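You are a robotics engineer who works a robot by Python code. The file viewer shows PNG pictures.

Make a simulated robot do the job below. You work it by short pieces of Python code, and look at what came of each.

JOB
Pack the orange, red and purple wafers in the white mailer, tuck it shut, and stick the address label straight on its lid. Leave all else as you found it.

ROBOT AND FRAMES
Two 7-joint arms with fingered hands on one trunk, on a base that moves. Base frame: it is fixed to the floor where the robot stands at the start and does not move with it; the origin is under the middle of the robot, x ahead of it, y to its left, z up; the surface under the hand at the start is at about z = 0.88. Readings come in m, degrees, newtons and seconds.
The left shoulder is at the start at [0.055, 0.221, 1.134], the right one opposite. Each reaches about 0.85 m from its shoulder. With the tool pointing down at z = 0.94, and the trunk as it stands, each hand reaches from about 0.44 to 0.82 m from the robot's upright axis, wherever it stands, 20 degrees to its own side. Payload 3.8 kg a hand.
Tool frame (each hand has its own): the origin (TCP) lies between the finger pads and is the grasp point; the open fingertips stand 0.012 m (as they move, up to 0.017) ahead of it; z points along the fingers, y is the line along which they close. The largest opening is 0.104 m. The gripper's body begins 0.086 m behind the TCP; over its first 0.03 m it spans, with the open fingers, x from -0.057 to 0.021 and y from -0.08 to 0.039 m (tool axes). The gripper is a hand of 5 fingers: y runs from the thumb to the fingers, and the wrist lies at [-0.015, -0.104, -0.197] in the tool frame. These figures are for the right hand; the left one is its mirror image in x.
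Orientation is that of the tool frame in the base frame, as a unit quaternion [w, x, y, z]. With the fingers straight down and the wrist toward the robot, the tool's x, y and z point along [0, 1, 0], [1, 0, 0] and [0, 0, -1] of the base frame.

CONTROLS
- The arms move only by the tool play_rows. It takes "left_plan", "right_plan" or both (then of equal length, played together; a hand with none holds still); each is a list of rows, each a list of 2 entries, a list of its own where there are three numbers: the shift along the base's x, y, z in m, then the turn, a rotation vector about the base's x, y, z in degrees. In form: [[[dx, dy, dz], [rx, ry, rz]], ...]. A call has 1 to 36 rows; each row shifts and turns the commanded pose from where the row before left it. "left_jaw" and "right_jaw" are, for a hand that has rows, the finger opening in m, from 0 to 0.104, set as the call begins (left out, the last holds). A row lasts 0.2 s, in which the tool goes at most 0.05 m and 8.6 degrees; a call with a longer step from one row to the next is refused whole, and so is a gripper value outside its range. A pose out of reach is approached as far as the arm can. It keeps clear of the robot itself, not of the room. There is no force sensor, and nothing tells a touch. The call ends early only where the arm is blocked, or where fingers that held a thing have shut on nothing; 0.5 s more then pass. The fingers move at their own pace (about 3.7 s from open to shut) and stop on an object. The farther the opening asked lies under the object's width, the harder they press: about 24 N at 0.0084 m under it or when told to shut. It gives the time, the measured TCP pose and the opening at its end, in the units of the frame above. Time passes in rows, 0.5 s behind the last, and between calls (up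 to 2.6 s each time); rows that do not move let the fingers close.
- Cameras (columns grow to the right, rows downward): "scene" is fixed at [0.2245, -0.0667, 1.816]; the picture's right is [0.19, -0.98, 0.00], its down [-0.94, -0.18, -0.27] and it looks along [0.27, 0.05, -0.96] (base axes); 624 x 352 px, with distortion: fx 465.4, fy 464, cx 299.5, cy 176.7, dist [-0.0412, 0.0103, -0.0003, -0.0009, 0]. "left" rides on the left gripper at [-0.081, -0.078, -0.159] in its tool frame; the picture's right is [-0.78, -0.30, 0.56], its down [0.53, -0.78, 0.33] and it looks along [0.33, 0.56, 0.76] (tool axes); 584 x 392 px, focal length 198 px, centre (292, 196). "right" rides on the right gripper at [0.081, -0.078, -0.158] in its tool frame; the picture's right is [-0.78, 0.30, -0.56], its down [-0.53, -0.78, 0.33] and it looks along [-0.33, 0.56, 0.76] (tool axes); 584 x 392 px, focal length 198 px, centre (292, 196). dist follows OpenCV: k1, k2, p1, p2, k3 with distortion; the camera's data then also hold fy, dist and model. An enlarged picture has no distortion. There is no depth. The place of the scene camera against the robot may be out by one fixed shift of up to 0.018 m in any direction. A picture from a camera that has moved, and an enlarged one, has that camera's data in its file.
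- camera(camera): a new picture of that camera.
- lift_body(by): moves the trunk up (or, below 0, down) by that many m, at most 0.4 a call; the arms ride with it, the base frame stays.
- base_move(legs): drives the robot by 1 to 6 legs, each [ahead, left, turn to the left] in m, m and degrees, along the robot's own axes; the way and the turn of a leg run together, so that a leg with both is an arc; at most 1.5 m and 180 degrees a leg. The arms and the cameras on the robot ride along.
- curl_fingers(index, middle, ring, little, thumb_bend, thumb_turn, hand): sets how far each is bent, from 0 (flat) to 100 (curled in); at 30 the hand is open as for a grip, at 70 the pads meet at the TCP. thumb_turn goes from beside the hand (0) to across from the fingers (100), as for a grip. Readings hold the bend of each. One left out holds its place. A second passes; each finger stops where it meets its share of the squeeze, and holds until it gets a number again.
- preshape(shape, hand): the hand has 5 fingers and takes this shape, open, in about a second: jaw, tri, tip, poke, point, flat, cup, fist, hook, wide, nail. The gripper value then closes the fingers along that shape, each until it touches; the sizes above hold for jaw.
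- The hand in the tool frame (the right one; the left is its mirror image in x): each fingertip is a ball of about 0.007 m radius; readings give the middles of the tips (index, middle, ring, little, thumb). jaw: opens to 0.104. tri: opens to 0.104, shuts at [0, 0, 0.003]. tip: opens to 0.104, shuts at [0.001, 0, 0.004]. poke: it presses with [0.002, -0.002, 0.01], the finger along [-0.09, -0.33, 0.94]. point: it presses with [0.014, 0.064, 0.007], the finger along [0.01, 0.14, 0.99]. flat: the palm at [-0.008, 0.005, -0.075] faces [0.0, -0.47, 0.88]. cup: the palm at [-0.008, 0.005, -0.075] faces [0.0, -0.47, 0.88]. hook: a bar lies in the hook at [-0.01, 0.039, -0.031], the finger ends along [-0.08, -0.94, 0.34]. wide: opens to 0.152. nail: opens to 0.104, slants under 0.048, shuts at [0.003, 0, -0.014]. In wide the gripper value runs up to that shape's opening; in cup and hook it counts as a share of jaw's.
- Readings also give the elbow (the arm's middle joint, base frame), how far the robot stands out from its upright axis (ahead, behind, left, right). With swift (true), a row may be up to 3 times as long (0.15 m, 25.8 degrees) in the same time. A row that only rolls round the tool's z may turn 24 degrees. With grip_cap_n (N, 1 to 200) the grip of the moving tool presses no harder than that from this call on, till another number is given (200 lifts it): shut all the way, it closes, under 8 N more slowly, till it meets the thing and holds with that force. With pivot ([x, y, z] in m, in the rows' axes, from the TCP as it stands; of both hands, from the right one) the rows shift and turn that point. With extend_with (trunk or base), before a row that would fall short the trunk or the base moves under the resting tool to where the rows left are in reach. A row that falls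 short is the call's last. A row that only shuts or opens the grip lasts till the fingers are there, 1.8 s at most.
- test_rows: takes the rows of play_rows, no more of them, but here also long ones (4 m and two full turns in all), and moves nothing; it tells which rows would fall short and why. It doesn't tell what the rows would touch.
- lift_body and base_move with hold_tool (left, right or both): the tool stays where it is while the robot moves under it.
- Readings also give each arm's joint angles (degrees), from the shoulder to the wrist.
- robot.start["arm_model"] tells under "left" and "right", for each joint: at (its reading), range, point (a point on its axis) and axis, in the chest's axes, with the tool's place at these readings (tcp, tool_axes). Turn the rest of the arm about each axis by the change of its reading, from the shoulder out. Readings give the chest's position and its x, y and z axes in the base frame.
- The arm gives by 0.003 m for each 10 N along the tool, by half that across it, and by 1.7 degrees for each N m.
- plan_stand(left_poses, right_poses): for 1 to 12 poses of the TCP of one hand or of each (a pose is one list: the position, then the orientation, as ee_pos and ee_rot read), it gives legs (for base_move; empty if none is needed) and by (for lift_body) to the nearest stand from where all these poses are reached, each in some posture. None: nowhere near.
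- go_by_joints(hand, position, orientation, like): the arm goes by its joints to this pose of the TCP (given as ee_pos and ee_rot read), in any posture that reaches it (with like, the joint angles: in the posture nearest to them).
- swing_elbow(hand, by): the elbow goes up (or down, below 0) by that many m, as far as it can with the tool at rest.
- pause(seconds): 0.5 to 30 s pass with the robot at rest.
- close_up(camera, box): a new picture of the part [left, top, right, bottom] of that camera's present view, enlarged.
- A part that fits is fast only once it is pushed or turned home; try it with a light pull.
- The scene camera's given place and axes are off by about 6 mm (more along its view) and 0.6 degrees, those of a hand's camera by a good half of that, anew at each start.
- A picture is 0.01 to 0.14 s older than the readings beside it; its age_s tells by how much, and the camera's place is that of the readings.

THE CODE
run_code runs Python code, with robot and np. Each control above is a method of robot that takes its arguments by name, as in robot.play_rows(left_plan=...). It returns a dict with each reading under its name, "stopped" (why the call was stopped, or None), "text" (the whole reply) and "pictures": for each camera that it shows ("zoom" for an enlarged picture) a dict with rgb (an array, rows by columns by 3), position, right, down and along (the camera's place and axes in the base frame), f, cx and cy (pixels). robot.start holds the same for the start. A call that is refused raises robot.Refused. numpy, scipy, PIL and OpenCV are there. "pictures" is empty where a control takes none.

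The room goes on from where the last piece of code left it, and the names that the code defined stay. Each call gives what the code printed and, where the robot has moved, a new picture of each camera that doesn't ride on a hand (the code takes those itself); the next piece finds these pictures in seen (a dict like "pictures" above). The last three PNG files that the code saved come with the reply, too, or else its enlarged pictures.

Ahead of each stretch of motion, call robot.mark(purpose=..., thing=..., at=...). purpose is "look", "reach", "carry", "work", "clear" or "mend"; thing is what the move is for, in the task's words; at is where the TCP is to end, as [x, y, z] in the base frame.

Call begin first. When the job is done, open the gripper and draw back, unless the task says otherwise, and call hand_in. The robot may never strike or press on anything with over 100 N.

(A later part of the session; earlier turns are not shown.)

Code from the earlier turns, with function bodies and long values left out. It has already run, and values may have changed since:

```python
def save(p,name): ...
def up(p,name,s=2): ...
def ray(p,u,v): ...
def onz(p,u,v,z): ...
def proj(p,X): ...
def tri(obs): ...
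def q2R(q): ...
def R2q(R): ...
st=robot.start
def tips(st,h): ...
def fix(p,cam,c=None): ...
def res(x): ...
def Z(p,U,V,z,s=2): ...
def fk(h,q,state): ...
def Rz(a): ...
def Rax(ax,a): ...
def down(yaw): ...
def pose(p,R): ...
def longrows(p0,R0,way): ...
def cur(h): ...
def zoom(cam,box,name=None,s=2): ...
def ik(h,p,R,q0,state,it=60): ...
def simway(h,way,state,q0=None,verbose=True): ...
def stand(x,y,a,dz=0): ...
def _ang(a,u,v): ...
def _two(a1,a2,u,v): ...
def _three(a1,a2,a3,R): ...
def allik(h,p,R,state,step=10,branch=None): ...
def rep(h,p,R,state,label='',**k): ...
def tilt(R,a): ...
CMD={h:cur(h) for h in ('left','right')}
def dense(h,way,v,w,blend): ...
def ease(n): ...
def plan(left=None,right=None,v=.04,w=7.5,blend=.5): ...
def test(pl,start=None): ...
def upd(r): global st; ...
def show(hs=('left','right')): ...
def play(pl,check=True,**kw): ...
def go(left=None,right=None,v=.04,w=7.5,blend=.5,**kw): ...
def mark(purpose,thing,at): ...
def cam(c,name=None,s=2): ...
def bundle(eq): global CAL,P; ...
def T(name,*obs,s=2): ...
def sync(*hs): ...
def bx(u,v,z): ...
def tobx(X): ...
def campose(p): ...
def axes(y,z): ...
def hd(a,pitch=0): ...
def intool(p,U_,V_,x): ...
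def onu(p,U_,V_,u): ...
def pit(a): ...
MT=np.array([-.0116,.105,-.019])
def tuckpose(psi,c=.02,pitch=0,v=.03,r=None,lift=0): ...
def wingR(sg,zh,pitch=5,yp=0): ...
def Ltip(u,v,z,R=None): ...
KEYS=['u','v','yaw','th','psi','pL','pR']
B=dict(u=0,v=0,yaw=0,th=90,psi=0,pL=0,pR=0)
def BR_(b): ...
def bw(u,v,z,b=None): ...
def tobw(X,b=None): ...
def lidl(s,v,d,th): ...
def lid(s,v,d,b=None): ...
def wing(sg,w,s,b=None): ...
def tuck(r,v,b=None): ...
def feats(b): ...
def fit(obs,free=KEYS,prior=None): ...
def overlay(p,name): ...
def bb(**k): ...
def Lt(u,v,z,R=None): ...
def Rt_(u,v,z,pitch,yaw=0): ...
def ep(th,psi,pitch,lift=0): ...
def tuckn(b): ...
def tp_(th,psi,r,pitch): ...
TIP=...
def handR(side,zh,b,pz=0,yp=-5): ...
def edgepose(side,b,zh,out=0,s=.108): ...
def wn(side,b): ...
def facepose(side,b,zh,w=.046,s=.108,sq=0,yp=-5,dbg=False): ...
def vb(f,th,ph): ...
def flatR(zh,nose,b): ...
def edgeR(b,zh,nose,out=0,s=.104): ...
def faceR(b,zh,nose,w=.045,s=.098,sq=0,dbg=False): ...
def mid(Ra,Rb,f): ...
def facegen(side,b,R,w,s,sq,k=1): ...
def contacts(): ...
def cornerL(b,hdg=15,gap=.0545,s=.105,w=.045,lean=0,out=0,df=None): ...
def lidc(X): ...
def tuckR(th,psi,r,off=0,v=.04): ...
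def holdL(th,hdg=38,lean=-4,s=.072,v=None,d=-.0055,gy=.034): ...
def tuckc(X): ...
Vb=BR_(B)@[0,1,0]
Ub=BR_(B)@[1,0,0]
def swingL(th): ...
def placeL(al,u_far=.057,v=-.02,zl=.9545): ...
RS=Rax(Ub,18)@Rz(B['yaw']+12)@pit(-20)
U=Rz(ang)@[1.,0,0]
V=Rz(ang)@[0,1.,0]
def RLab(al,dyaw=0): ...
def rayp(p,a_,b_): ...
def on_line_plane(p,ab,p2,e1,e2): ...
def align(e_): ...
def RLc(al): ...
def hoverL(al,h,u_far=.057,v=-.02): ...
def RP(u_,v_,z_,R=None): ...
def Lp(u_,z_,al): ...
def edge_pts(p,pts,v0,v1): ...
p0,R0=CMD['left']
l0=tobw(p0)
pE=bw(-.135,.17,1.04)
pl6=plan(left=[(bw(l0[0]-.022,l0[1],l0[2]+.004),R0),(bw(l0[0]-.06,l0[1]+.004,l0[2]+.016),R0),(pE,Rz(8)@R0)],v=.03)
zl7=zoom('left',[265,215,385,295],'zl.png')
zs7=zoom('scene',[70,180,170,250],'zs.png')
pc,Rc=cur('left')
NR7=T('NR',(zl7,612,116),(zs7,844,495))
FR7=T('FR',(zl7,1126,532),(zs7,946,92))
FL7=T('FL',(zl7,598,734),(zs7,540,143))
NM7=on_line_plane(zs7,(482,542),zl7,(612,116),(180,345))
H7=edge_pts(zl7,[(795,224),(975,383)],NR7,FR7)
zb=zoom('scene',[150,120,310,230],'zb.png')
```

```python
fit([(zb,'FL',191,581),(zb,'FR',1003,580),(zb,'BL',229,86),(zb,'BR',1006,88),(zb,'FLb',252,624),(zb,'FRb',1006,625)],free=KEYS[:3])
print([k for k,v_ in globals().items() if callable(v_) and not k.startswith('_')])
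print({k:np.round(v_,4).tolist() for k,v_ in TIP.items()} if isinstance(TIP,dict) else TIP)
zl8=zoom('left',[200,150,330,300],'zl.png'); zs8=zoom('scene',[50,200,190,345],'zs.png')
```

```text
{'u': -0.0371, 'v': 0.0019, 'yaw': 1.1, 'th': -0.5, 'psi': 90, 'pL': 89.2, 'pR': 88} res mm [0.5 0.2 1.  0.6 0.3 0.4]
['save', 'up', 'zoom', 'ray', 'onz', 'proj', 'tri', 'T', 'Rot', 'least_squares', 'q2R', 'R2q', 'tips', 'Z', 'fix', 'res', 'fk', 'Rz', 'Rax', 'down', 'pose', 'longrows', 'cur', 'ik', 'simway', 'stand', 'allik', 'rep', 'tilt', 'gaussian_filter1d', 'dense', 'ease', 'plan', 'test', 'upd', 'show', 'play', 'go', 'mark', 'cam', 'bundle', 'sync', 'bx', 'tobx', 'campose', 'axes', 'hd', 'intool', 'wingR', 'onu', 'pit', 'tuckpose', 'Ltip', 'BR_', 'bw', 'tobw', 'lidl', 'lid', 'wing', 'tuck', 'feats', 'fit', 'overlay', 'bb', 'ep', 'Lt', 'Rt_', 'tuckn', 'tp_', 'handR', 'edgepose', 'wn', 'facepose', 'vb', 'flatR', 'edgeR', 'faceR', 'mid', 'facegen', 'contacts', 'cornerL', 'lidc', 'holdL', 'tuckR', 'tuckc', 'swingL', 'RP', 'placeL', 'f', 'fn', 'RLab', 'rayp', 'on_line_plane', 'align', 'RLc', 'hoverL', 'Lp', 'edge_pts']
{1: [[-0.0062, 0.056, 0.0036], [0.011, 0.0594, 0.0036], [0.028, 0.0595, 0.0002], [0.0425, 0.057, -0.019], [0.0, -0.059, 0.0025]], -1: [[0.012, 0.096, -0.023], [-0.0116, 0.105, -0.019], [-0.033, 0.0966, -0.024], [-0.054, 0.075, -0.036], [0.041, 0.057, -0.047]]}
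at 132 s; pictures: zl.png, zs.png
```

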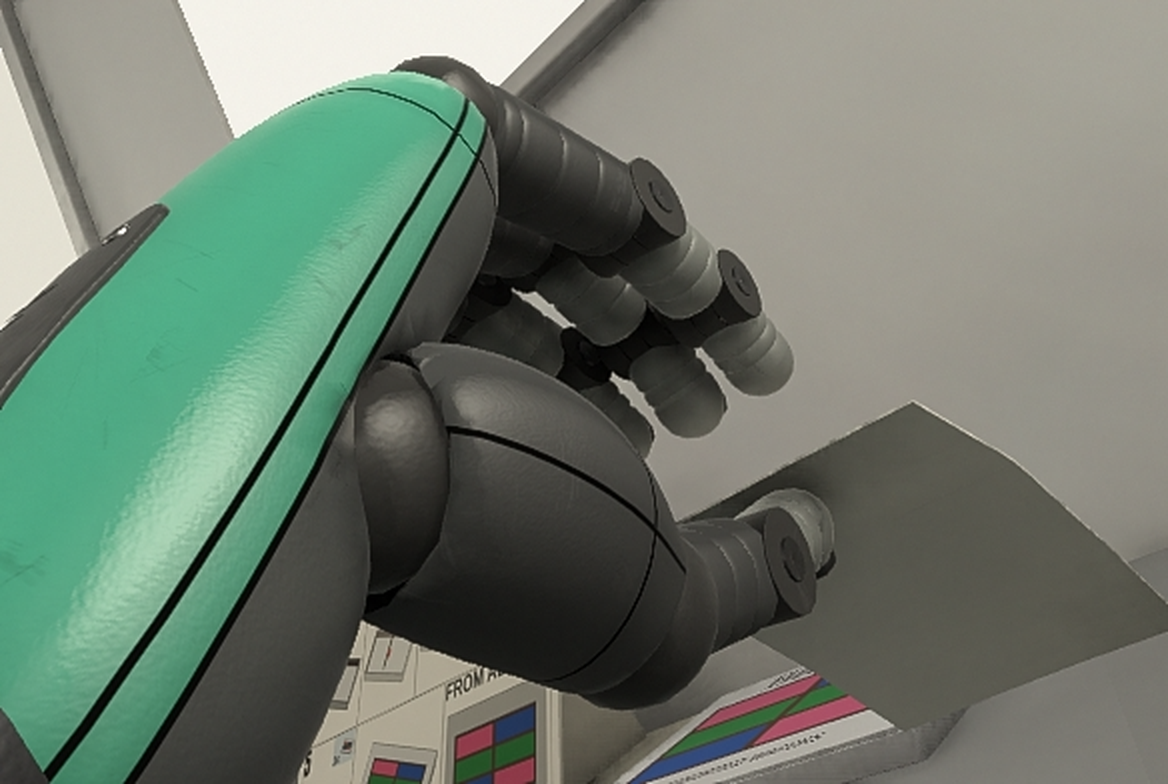

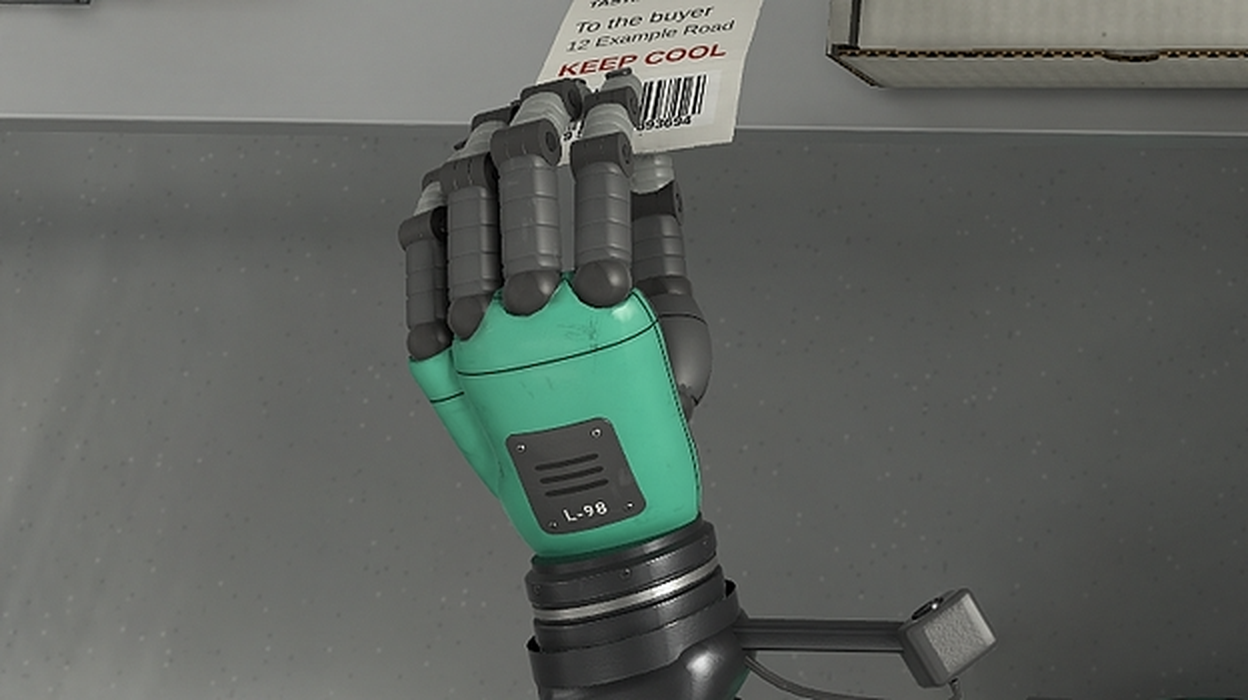

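```python
tl=lambda X: Rc.T@(X-pc)
print('IP disc',tl(T('',(zl7,390,412),(zs7,732,622))))
print('PIP disc',tl(T('',(zl8,657,195),(zs7,623,518))))
print('DIP disc',tl(T('',(zl8,738,285),(zs7,637,415))))
print('MCP idx',tl(T('',(zl8,450,115),(zs8,603,282))))
print('thumb MCP',tl(T('',(zl8,635,610),(zs8,668,312))))
def onx(p,ab,x):
    o,d_=rayp(p,*ab); o=tl(o); d_=Rc.T@d_; return o+d_*(x-o[0])/d_[0]
print('thumb outline',[onx(zl8,q_,-.001) for q_ in ((832,568),(800,615),(715,650),(670,700),(620,708),(540,688),(380,615))])
```

```text
[0.284  0.229  1.0215] [0.001 0.001]
IP disc [-0.0106 -0.0287 -0.0183]
 [0.2924 0.2272 1.0837] [0.0006 0.0006]
PIP disc [-0.0177  0.0315 -0.0351]
 [0.3103 0.2369 1.067 ] [0.0005 0.0005]
DIP disc [-0.0149  0.0237 -0.0101]
 [0.2515 0.2166 1.097 ] [0.0019 0.0019]
MCP idx [-0.0127  0.0282 -0.079 ]
 [0.2471 0.2194 1.0277] [0.0018 0.0018]
thumb MCP [-0.0059 -0.037  -0.0557]
thumb outline [array([-0.001 , -0.0222,  0.0167]), array([-0.001 , -0.032 , -0.0015]), array([-0.001 , -0.0386, -0.0297]), array([-0.001 , -0.0454, -0.0433]), array([-0.001 , -0.0463, -0.0536]), array([-0.001 , -0.0439, -0.0667]), array([-0.001 , -0.0368, -0.0876])]
at 132 s; pictures: none, as the robot has not moved
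```

```python
TH=np.array([-.0008,-.0188,.0032])
def chain(P_,r_,n_=5):
    out=[]
    for (a_,b_,ra,rb) in zip(P_[:-1],P_[1:],r_[:-1],r_[1:]):
        for t_ in np.linspace(0,1,n_): out.append(np.r_[np.array(a_)*(1-t_)+np.array(b_)*t_,ra*(1-t_)+rb*t_])
    return out
SL=[]
for (xt,xm,dz) in ((-.0063,-.011,0),(.0107,.011,.003),(.0272,.03,-.002),(.0432,.047,-.014)):
    SL+=chain([(xt,.0156,.004+min(dz,0)),(xt,.0237+max(dz,0),-.010+dz),((xt+xm)/2,.0315+max(dz,0),-.035+dz),(xm,.024,-.077+dz)],[.008,.009,.0105,.012])
    SL+=chain([(xm,.022,-.079+dz),(.015+(xm-.018)*.5,-.04,-.125)],[.014,.022])
SL+=chain([TH,(-.001,-.0287,-.0183),(-.003,-.035,-.055),(-.005,-.025,-.1)],[.008,.01,.013,.018])
SL+=chain([(.015,-.05,-.135),(.015,-.104,-.197)],[.032,.045])+chain([(-.081,-.078,-.159),(0,-.08,-.17)],[.025,.012])
SL=np.array(SL)
SR=[]; RTIP=np.array([[0.0111,0.0959,-0.024],[-0.0113,0.1059,-0.0196],[-0.0337,0.0978,-0.0236],[-0.054,0.0752,-0.0365],[0.04,0.0566,-0.0467]])
for tp,m_ in zip(RTIP[:4],((.01,.02,-.076),(-.011,.024,-.074),(-.03,.02,-.076),(-.047,.008,-.083))):
    SR+=chain([tp,m_],[.008,.012],9)+chain([m_,(-.015+(m_[0]+.018)*.5,-.04,-.125)],[.014,.022])
SR+=chain([RTIP[4],(.028,.005,-.078),(.012,-.025,-.1)],[.008,.013,.018],7)
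SR+=chain([(-.015,-.05,-.135),(-.015,-.104,-.197)],[.032,.045])+chain([(.081,-.078,-.159),(0,-.08,-.17)],[.025,.012])
SR=np.array(SR)
def gap(L_,R_):
    a_=L_[0]+SL[:,:3]@L_[1].T; b_=R_[0]+SR[:,:3]@R_[1].T
    return (np.linalg.norm(a_[:,None]-b_[None],axis=2)-SL[:,3][:,None]-SR[:,3][None]).min()
B_now=dict(B); B.update(u=-.010,v=.002,yaw=4.1)
def thumbL(al,u_=-.0452,z_=.9665,v_=-.02): 
    R=RLab(al); return bw(u_,v_,z_)-R@TH,R
res_=[]
for pin in ((.042,-.03),):
  for dy in (0,10,20,30):
    for dp in (0,10,20,30):
      for dr in (-10,0,10):
        R=Rax(Vb,dp)@Rax(Ub,dr)@Rz(dy)@RS
        hts=(RTIP[:4]-RTIP[1])@R.T; k=np.argmin(hts[:,2])
        P_=(bw(*pin,.962)-R@RTIP[k],R)
        q_,e_=ik('right',*P_,st['right_joint angles'],st,25)
        if e_<.002: print(dy,dp,dr,'tip',k,np.round(hts[:,2]*1000),'gap',[round(gap(thumbL(al),P_)*1000) for al in (30,45,55,65,80,95)],np.round(q_))
B.update(B_now)
```

```text
0 0 -10 tip 1 [10.  0.  3. 20.] gap [0, -11, -15, -23, -23, -30] [ 116.   25. -105.   78.  -78.   66. -142.]
0 0 0 tip 2 [13.  0. -1. 11.] gap [2, -6, -14, -22, -26, -32] [ 112.   27. -102.   79.  -75.   60. -143.]
0 0 10 tip 2 [16.  0. -5.  1.] gap [7, -5, -12, -24, -22, -28] [ 108.   33.  -98.   82.  -70.   54. -148.]
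0 10 -10 tip 1 [12.  0.  3. 22.] gap [17, 6, -1, -6, -19, -34] [ 115.   17. -104.   62.  -67.   77. -151.]
0 10 0 tip 2 [15.  0. -1. 13.] gap [22, 11, 6, -2, -17, -33] [ 111.   21. -100.   64.  -65.   72. -150.]
0 10 10 tip 2 [18.  0. -5.  4.] gap [25, 13, 8, -3, -14, -35] [ 107.   27.  -95.   68.  -63.   67. -151.]
0 20 -10 tip 1 [14.  0.  4. 23.] gap [31, 22, 14, 8, -3, -42] [ 113.    5. -104.   36.  -60.   91. -162.]
0 20 0 tip 2 [17.  0. -0. 15.] gap [36, 27, 20, 13, 1, -43] [ 110.   10.  -98.   42.  -59.   86. -157.]
0 20 10 tip 2 [19.  0. -4.  6.] gap [39, 30, 23, 16, 3, -33] [ 106.   17.  -91.   50.  -59.   81. -155.]
10 0 -10 tip 1 [11.  0.  3. 20.] gap [1, -8, -15, -22, -20, -31] [ 114.   25. -102.   73.  -74.   70. -158.]
10 0 0 tip 2 [13.  0. -1. 11.] gap [1, -11, -16, -26, -22, -31] [ 110.   28.  -99.   75.  -71.   64. -159.]
10 0 10 tip 2 [16.  0. -5.  1.] gap [4, -7, -12, -19, -18, -20] [ 105.   33.  -94.   77.  -66.   59. -164.]
10 10 -10 tip 1 [13.  0.  3. 20.] gap [15, 7, -1, -8, -19, -30] [ 112.   16. -101.   55.  -66.   82. -166.]
10 10 0 tip 2 [16.  0. -1. 11.] gap [18, 6, 0, -6, -19, -33] [ 108.   21.  -95.   59.  -64.   76. -164.]
10 10 10 tip 2 [18.  0. -6.  2.] gap [20, 9, 2, -3, -20, -25] [ 103.   26.  -90.   63.  -62.   72. -165.]
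10 20 10 tip 2 [20.  0. -6.  3.] gap [35, 25, 17, 12, -2, -25] [ 102.   16.  -85.   43.  -60.   86. -168.]
at 132 s; pictures: none, as the robot has not moved
```

```python
RS2=Rax(Vb,19)@RS
t0=CMD['right'][0]+RS@MT
dv_=.029*U-.005*V
push=[(t0+dv_*s_+[0,0,-.001]-RS@MT,RS) for s_ in (.05,.25,.5,.75,.95,1)]
t1=t0+dv_
save_=dict(CMD); CMD['right']=push[-1]
pW=bx(-.075,.10,1.043); RW=RLab(14,3)
rest=plan(right=[(t1+[0,0,.03]-RS@MT,RS),(bx(.045,-.005,1.035)-RS2@MT,RS2)],left=[(pW,RW)],v=.025,w=6)
CMD.update(save_)
pl8={'right':push+rest['right'],'left':[CMD['left']]*len(push)+rest['left']}
print(len(pl8['right']),test(pl8))
FT2=np.array([-.0005,-.0424,.1021]); print([round((p_+R_@FT2)[2],3) for p_,R_ in rest['left']])
mark('mend','white mailer',pl8['right'][-1][0])
play(pl8)
zb=zoom('scene',[150,110,310,220],'zb.png'); pl9=cam('left','l.png'); pr9=cam('right','r.png')
```

```text
13 every row is in reach
[np.float64(0.963), np.float64(0.965), np.float64(0.968), np.float64(0.971), np.float64(0.974), np.float64(0.976), np.float64(0.977)]
t 135.4 stopped None
right [0.4468 0.0807 1.0814] err [-0.0004 -0.0004 -0.001 ] 0.3 deg w 0.0001 q [114.0, 1.5, -94.0, 25.0, -60.3, 95.4, -162.7] elb [0.2268, -0.1498, 1.2102]
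left [0.4003 0.2015 1.0409] err [ 0.0007 -0.0005 -0.0021] 0.3 deg w 0.0199 q [53.0, 44.6, -69.7, 122.2, 123.4, 76.6, -88.9] elb [0.0048, 0.4284, 0.9772]
at 136 s; pictures: scene, zb.png, l.png, r.png
```

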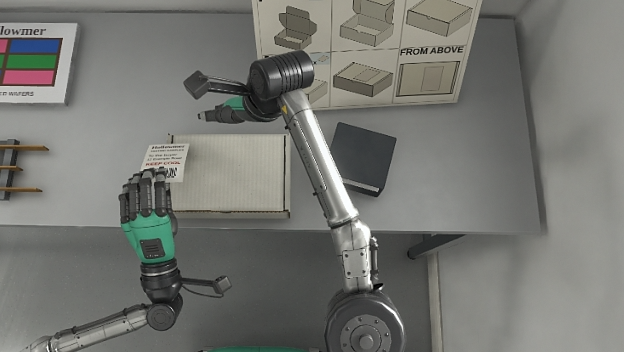

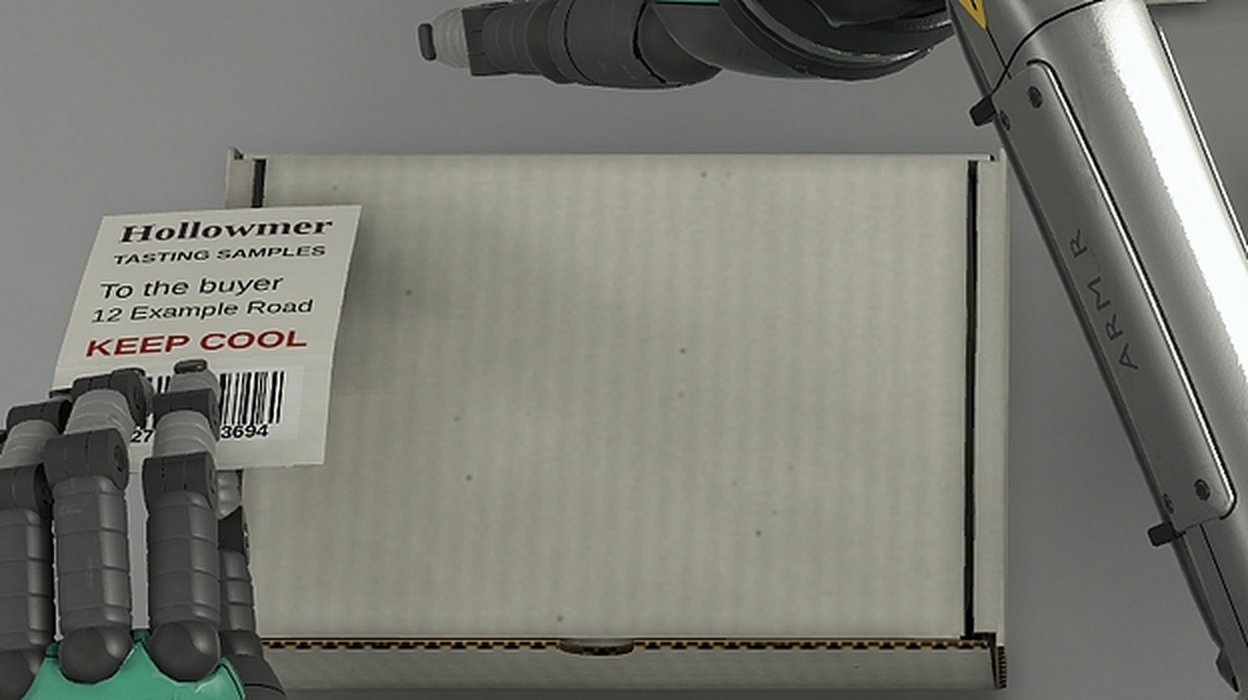

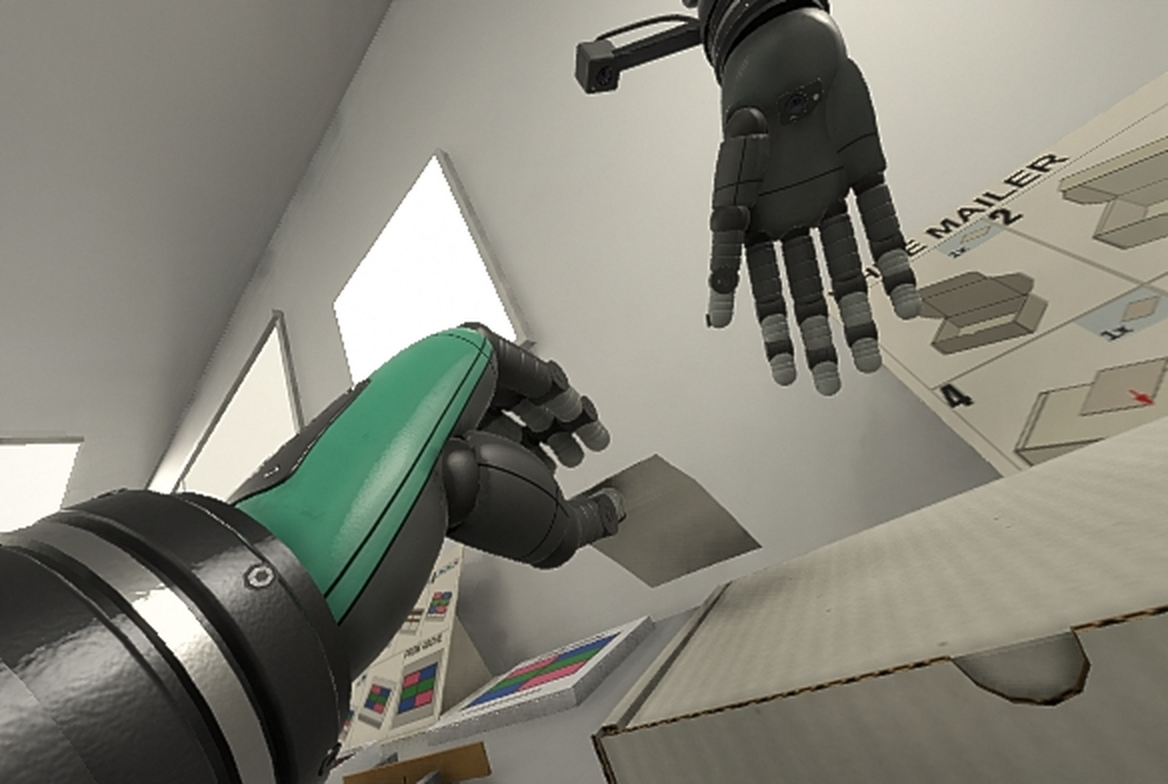

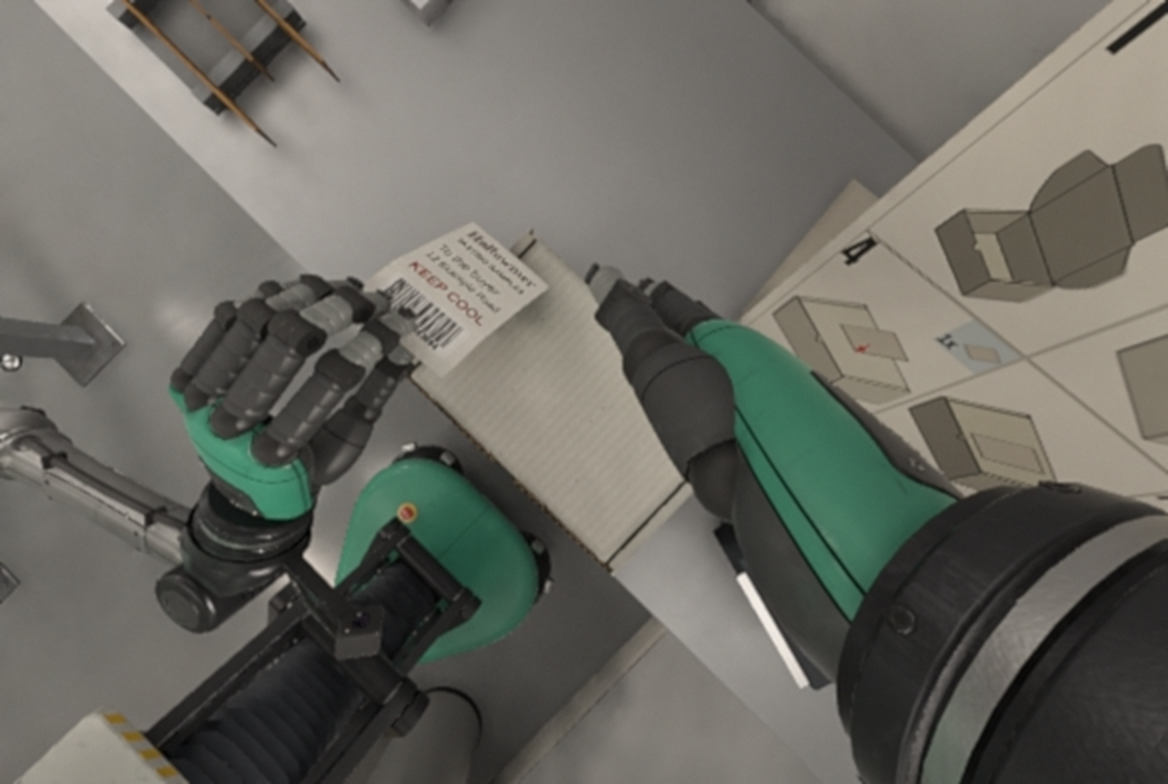

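```python
fit([(zb,'FR',1003,644),(zb,'BL',229,149),(zb,'FRb',1006,688)],free=KEYS[:3])
Ub=BR_(B)@[1.,0,0]; Vb=BR_(B)@[0,1.,0]
zl9=zoom('left',[265,215,395,302],'zl.png'); zs9=zoom('scene',[115,135,205,195],'zs.png'); zr9=zoom('right',[170,105,290,195],'zr.png')
print(st['left_fingertips'])
```

```text
{'u': -0.0367, 'v': 0.0019, 'yaw': 0.9, 'th': -0.5, 'psi': 90, 'pL': 89.2, 'pR': 88} res mm [0.5 0.8 0.3]
[[-0.0063, 0.0156, 0.0039], [0.0107, 0.0146, 0.0037], [0.0272, 0.0147, 0.0002], [0.0432, 0.0165, -0.0119], [-0.0002, -0.0195, 0.0028]]
at 136 s; pictures: zl.png, zs.png, zr.png
```

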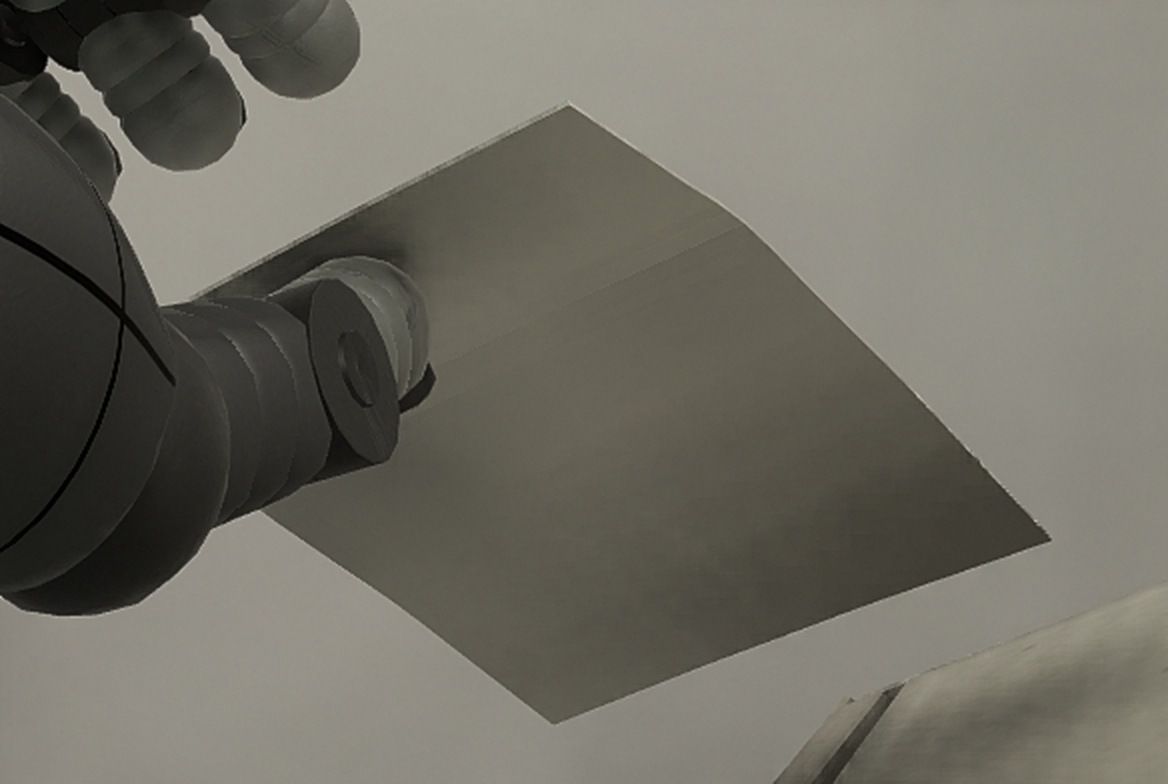

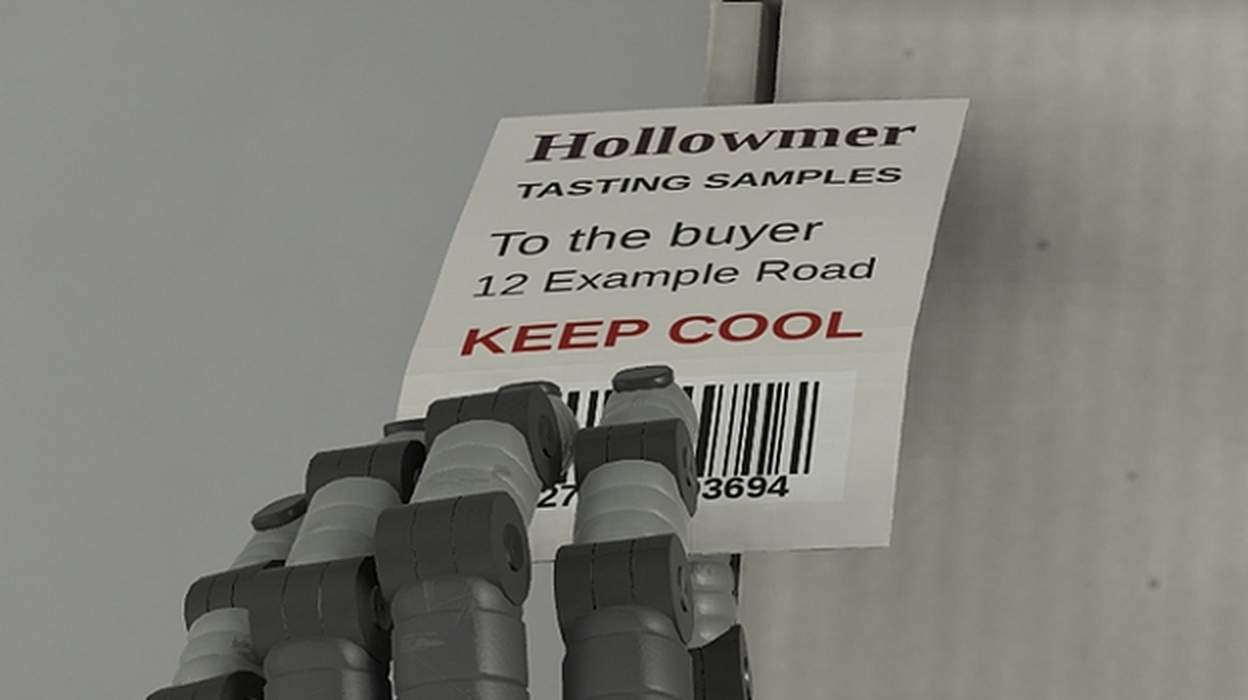

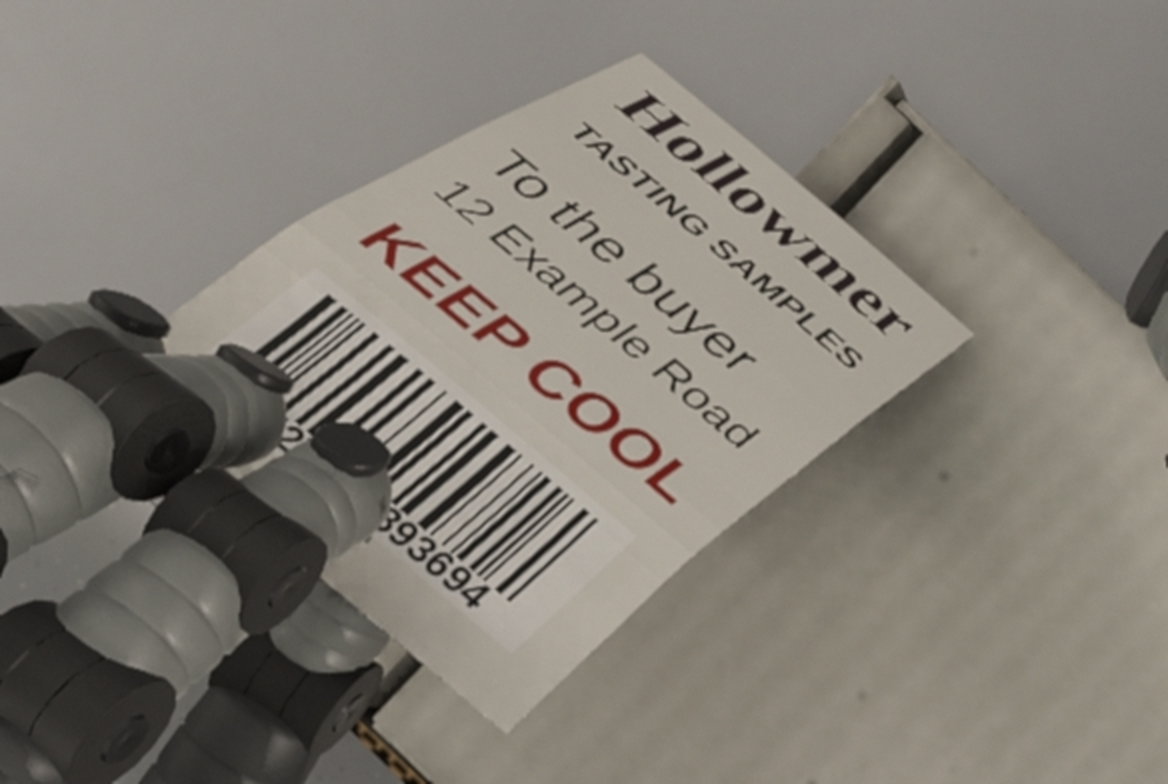

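```python
pc,Rc=cur('left')
NR9=T('NR',(zl9,569,103),(zs9,889,545),(zr9,509,734)); FR9=T('FR',(zl9,1052,539),(zs9,969,99),(zr9,973,335)); FL9=T('FL',(zl9,555,723),(zs9,501,117),(zr9,642,53))
H9=edge_pts(zl9,[(738,218),(905,382)],NR9,FR9)
for nm,X in (('NR',NR9),('H1',H9[0]),('H2',H9[1]),('FR',FR9),('FL',FL9)): print(nm,'tool',tl(X),'box',tobw(X),np.linalg.norm(X-NR9))
e=tobw(FL9)-tobw(FR9); print('far edge heading',np.degrees(np.arctan2(-e[0],e[1])),'tilt',np.degrees(np.arcsin(e[2]/np.linalg.norm(e))))
e2=tobw(FR9)-tobw(NR9); print('side heading',np.degrees(np.arctan2(e2[1],e2[0])), e@e2/np.linalg.norm(e)/np.linalg.norm(e2))
A=[tobw(Z(zb,*q_,.955)) for q_ in ((267,155),(968,155))]; e3=A[0]-A[1]; print(A,np.degrees(np.arctan2(-e3[0],e3[1])))
```

```text
NR [0.4022 0.1671 1.0325] [0.0004 0.0009 0.0009]
FR [0.4924 0.1927 0.9691] [0.0006 0.001  0.001 ]
FL [0.474  0.2666 0.9717] [0.0006 0.001  0.0009]
NR tool [-0.0334 -0.0103 -0.0059] box [-0.0407  0.064   1.0325] 0.0
H1 tool [-0.034  -0.0152  0.0326] box [-0.0047  0.0672  1.0184] 0.03875637422469739
H2 tool [-0.0345 -0.0307  0.0691] box [0.0269 0.0701 0.9946] 0.07769737409315712
FR tool [-0.0349 -0.0491  0.1003] box [0.0527 0.0724 0.9691] 0.11309214248028732
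FL tool [ 0.0411 -0.0454  0.1035] box [0.0484 0.1484 0.9717] 0.13690477675710824
far edge heading 3.231732238368352 tilt 1.9415260279923792
side heading 5.1415415239237925 0.00863121493029717
[array([0.0756, 0.1084, 0.955 ]), array([ 0.0764, -0.1079,  0.955 ])] 0.2073122794775106
at 136 s; pictures: none, as the robot has not moved
```

```python
eb=BR_(B)@Rz(3.3)@np.array([0,np.cos(np.radians(1.94)),np.sin(np.radians(1.94))])
eT=Rc.T@eb; FT=tl((FR9+FL9)/2); HT=tl(H9[0])+.038*eT; TH=np.array(st['left_fingertips'][4]); print(eT,FT,HT)
Rerr=CMD['left'][1]@Rc.T
def hingeL(al,h,r=.0757,v_=-.02):
    R=RLc(al); return bw(.057-np.sqrt(r*r-h*h),v_,.9548+h+.001)-R@HT,Rerr@R
pH,RH=hoverL(14,.008)
pa=plan(left=[((CMD['left'][0]+pH)/2+[0,0,.004],mid(CMD['left'][1],Rerr@RH,.6)),(pH,Rerr@RH)],v=.025)['left']
lay=[hingeL(al,h) for al,h in ((14,.052),(14.5,.047),(17,.039),(20,.030),(23,.021),(26,.013),(28.5,.006),(30,.0025),(30.5,.0015))]
Lrows=pa+lay
r0=tobw(CMD['right'][0]+RS2@MT); r1=np.array([.036,-.008,.975])
n_=len(Lrows); Rrows=[RP(*(r0+(r1-r0)*np.array([t_,t_,t_**2])),RS2) for t_ in ease(n_)]
for L_,R_ in zip(Lrows,Rrows): print(tobw(L_[0]+L_[1]@TH),tobw(L_[0]+L_[1]@FT),tobw(R_[0]+R_[1]@MT),round(gap(L_,R_)*1000))
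pl10={'left':Lrows,'right':Rrows}; print(test(pl10))
mark('mend','address label',Lrows[-1][0])
play(pl10)
zl10=zoom('left',[230,190,410,325],'zl.png'); zr10=zoom('right',[200,110,380,290],'zr.png'); zs10=zoom('scene',[155,120,305,220],'zs.png')
print(tobw(tips(st,'left')[4]),[tobw(x) for x in tips(st,'right')])
```

```text
[0.998  0.0493 0.0406] [ 0.0031 -0.0472  0.1019] [ 0.0039 -0.0133  0.0341]
[-0.0383  0.0909  1.0233] [0.0503 0.1032 0.9724] [ 0.0806 -0.0081  1.035 ] 98
[-0.0374  0.0735  1.0231] [0.0513 0.0846 0.9721] [ 0.0783 -0.0081  1.0347] 87
[-0.0361  0.0486  1.0227] [0.0528 0.0581 0.9716] [ 0.0751 -0.0081  1.0338] 73
[-0.0348  0.0238  1.0208] [0.0542 0.0319 0.9697] [ 0.0718 -0.0081  1.0322] 66
[-0.0335 -0.001   1.0174] [0.0556 0.006  0.9663] [ 0.0686 -0.0081  1.0301] 62
[-0.0326 -0.0184  1.0149] [ 0.0565 -0.0121  0.9638] [ 0.0653 -0.0081  1.0273] 59
[-0.0322 -0.0258  1.0139] [ 0.0569 -0.0199  0.9627] [ 0.062  -0.0081  1.024 ] 55
[-0.0297 -0.0256  1.0096] [ 0.0595 -0.0196  0.9584] [ 0.0588 -0.0081  1.02  ] 50
[-0.034  -0.0256  1.0048] [ 0.0548 -0.0196  0.9529] [ 0.0555 -0.0081  1.0154] 51
[-0.0394 -0.0256  0.9982] [ 0.047  -0.0196  0.9425] [ 0.0523 -0.0081  1.0102] 52
[-0.0438 -0.0256  0.9909] [ 0.0396 -0.0196  0.9307] [ 0.049  -0.008   1.0044] 52
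[-0.0467 -0.0256  0.9835] [ 0.0334 -0.0195  0.919 ] [ 0.0458 -0.008   0.998 ] 50
[-0.0482 -0.0256  0.9771] [ 0.0284 -0.0195  0.9085] [ 0.0425 -0.008   0.9909] 46
[-0.0487 -0.0256  0.9714] [ 0.0249 -0.0195  0.8996] [ 0.0393 -0.008   0.9833] 41
[-0.0486 -0.0256  0.9687] [ 0.023  -0.0195  0.895 ] [ 0.037  -0.008   0.9775] 37
[-0.0485 -0.0256  0.968 ] [ 0.0225 -0.0195  0.8936] [ 0.036 -0.008  0.975] 35
every row is in reach
t 139.8 stopped None
left [0.4185 0.0809 0.9868] err [0.0002 0.0009 0.0006] 0.2 deg w 0.0184 q [52.5, 22.4, -70.4, 113.2, 135.4, 80.8, -101.7] elb [0.0537, 0.332, 0.9367]
right [0.4006 0.0716 1.0224] err [-0.0018 -0.0012 -0.    ] 0.4 deg w 0.0001 q [112.0, 20.0, -96.7, 62.4, -61.1, 81.8, -148.4] elb [0.238, -0.2456, 1.1932]
[-0.0471 -0.0241  0.9691] [array([0.0267, 0.0086, 0.9921]), array([ 0.035 , -0.0079,  0.9756]), array([ 0.0347, -0.0306,  0.9751]), array([ 0.0288, -0.0608,  0.9899]), array([0.0064, 0.0184, 1.0419])]
at 140 s; pictures: scene, zl.png, zr.png, zs.png
```

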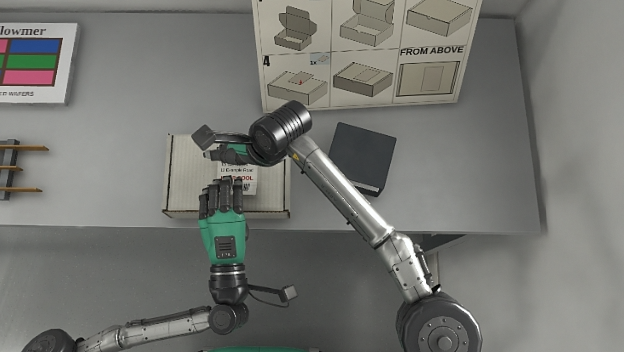

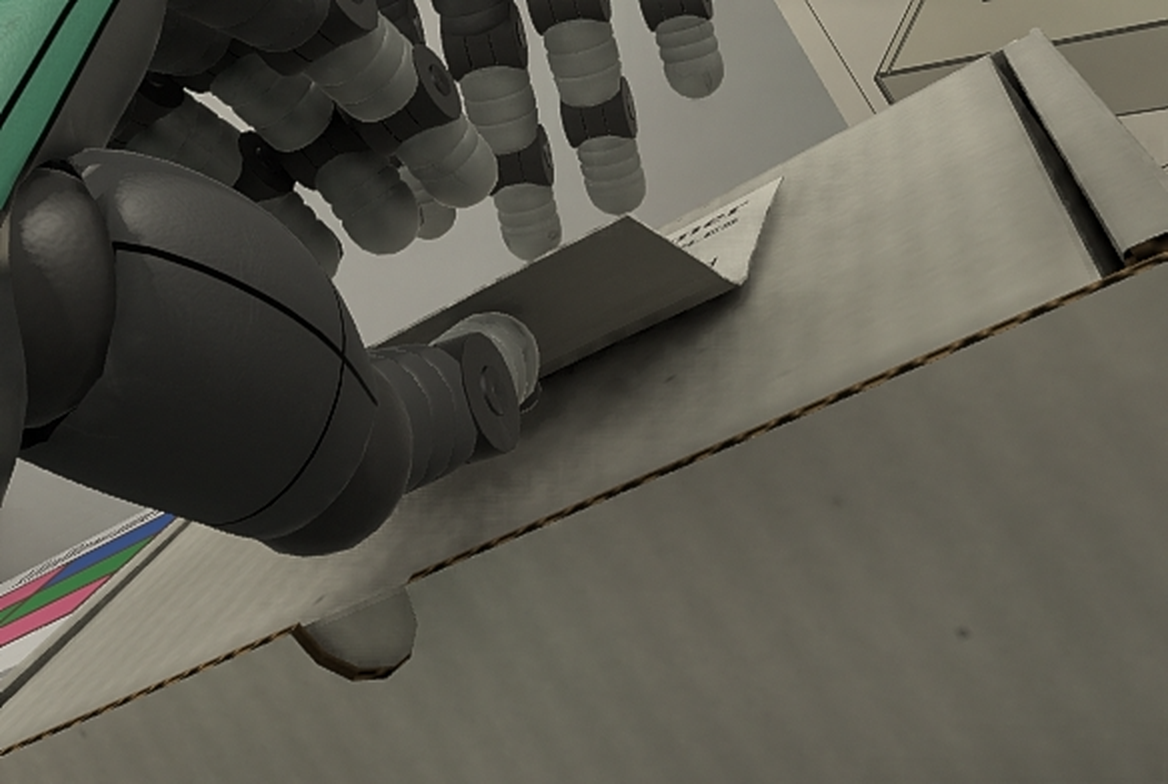

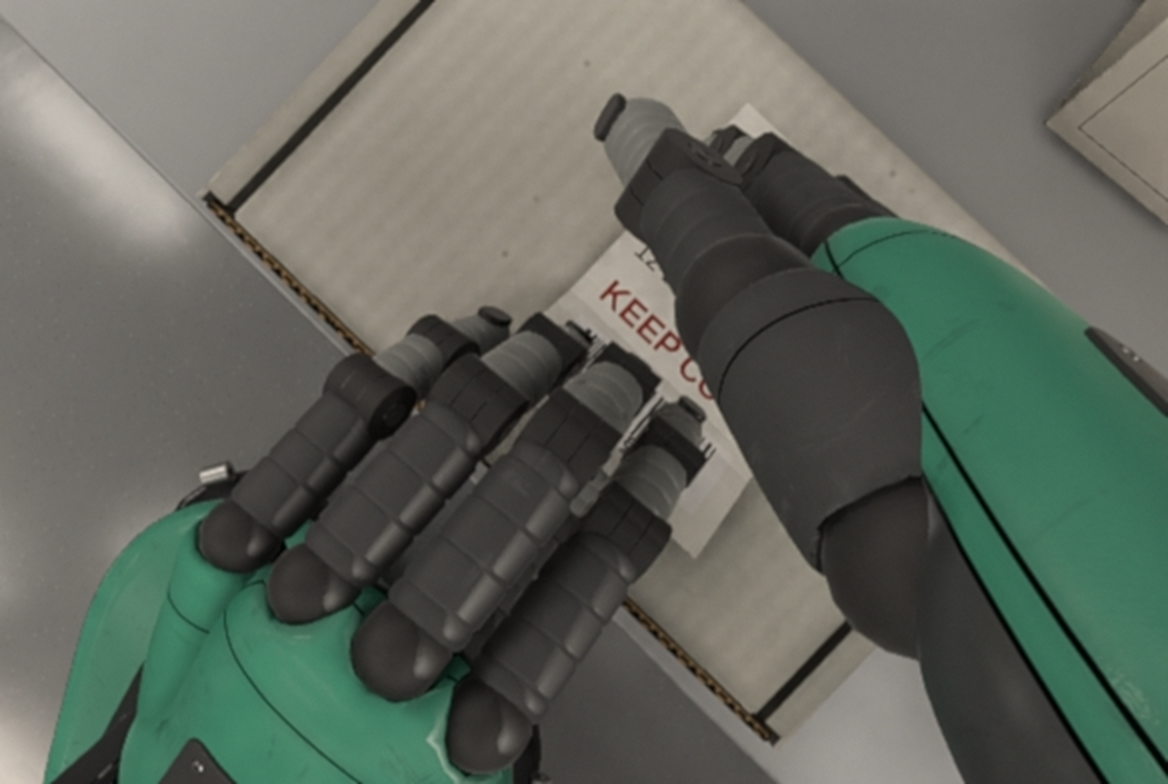

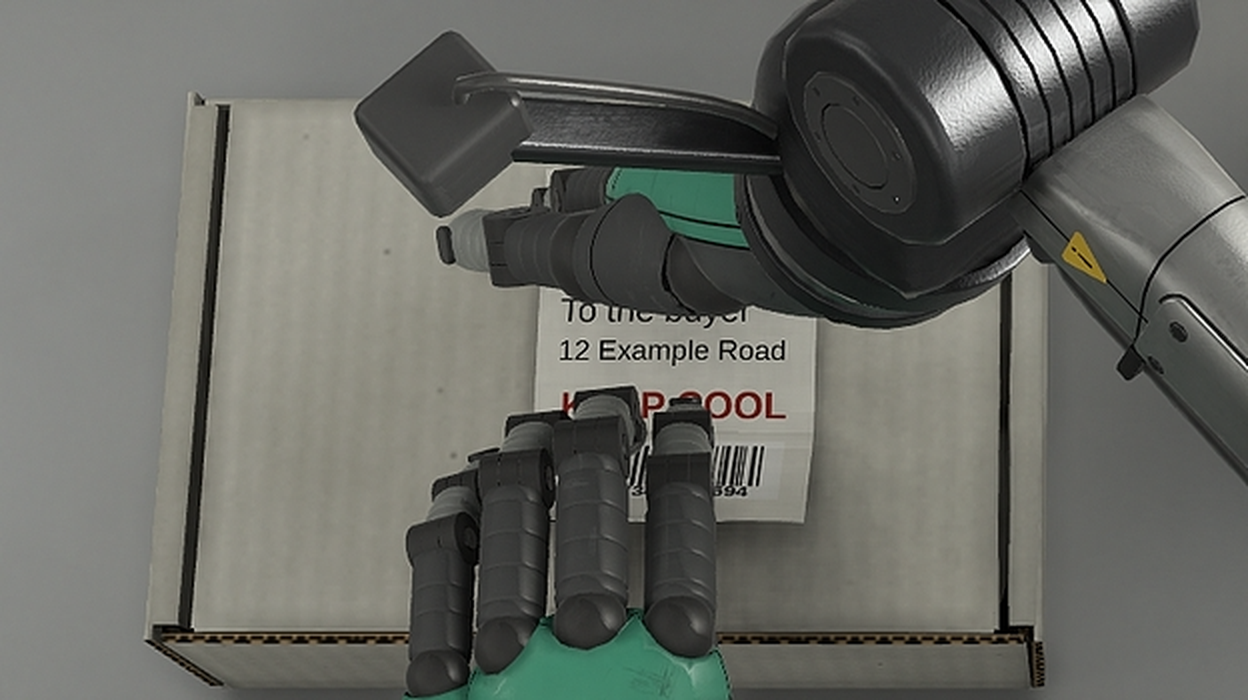

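```python
print('FL',tobw(Z(zr10,747,103,.9555)),'left edge',[tobw(Z(zs10,*q_)) for q_ in ((545,170,.9555),(539,290,.956),(534,410,.958))],'right edge',[tobw(Z(zs10,*q_)) for q_ in ((817,320,.956),(814,420,.958))])
NR10=T('NR',(zl10,629,214),(zs10,804,521),(zr10,694,558)); print(tobw(NR10))
FR10=on_line_plane(zl10,(783,176),zs10,(817,320),(814,420)); print('FR',tobw(FR10))
print([tobw(x) for x in edge_pts(zl10,[(740,287),(783,176)],NR10,NR10+Ub)])
print('box FR,FL',tobw(Z(zr10,774,746,.955)),tobw(Z(zr10,196,197,.955)))
```

```text
FL [0.0575 0.0186 0.9555] left edge [array([0.055 , 0.0194, 0.9555]), array([0.0198, 0.0192, 0.956 ]), array([-0.015 ,  0.0184,  0.958 ])] right edge [array([ 0.0114, -0.0576,  0.956 ]), array([-0.0176, -0.0578,  0.958 ])]
NR [0.4153 0.0454 0.981 ] [0.0003 0.001  0.0009]
[-0.0504 -0.058   0.981 ]
FR [ 0.056  -0.0578  0.9569]
[array([-0.0216, -0.058 ,  0.9578]), array([ 0.0548, -0.058 ,  0.9571])]
box FR,FL [-0.0751 -0.1186  0.955 ] [-0.0766  0.1192  0.955 ]
at 140 s; pictures: none, as the robot has not moved
```

```python
p0,R0=CMD['left']
zsq=(.971,.965,.961,.958,.957,.957)
pl11={'right':[RP(.0345,-.008,z_,RS2) for z_ in zsq],'left':[(p0+[0,0,-.002*s_],R0) for s_ in (.2,.5,.8,1,1,1)]}
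mark('work','address label',pl11['right'][-1][0])
play(pl11)
print([tobw(x) for x in tips(st,'right')],st['right_bend'],st['right_fingertips'],tobw(tips(st,'left')[4]),st['left_fingertips'][4])
zl11=zoom('left',[230,190,410,325],'zl.png'); zs11=zoom('scene',[155,120,305,220],'zs.png')
```

```text
t 141.4 stopped None
right [0.4008 0.0698 1.0077] err [-0.0001 -0.0027  0.0033] 0.9 deg w 0.0001 q [110.9, 21.0, -97.1, 64.3, -62.4, 79.7, -148.1] elb [0.2392, -0.2483, 1.1899]
left [0.4173 0.0793 0.9845] err [-0.001  -0.0007  0.0003] 0.2 deg w 0.0195 q [52.2, 22.4, -70.6, 112.9, 135.0, 80.6, -101.3] elb [0.0561, 0.3335, 0.9361]
[array([0.027 , 0.0066, 0.9783]), array([ 0.0359, -0.0077,  0.963 ]), array([ 0.0343, -0.0324,  0.9614]), array([ 0.029 , -0.0628,  0.9764]), array([0.0061, 0.0166, 1.0279])] [0.0, 0.0, 0.0, 1.0, 32.0, 0.0] [[0.0111, 0.0959, -0.024], [-0.0088, 0.1062, -0.0203], [-0.032, 0.0976, -0.0227], [-0.054, 0.0752, -0.0365], [0.0409, 0.0564, -0.0473]] [-0.0496 -0.0257  0.9648] [0.0002, -0.0208, 0.0036]
at 141 s; pictures: scene, zl.png, zs.png
```

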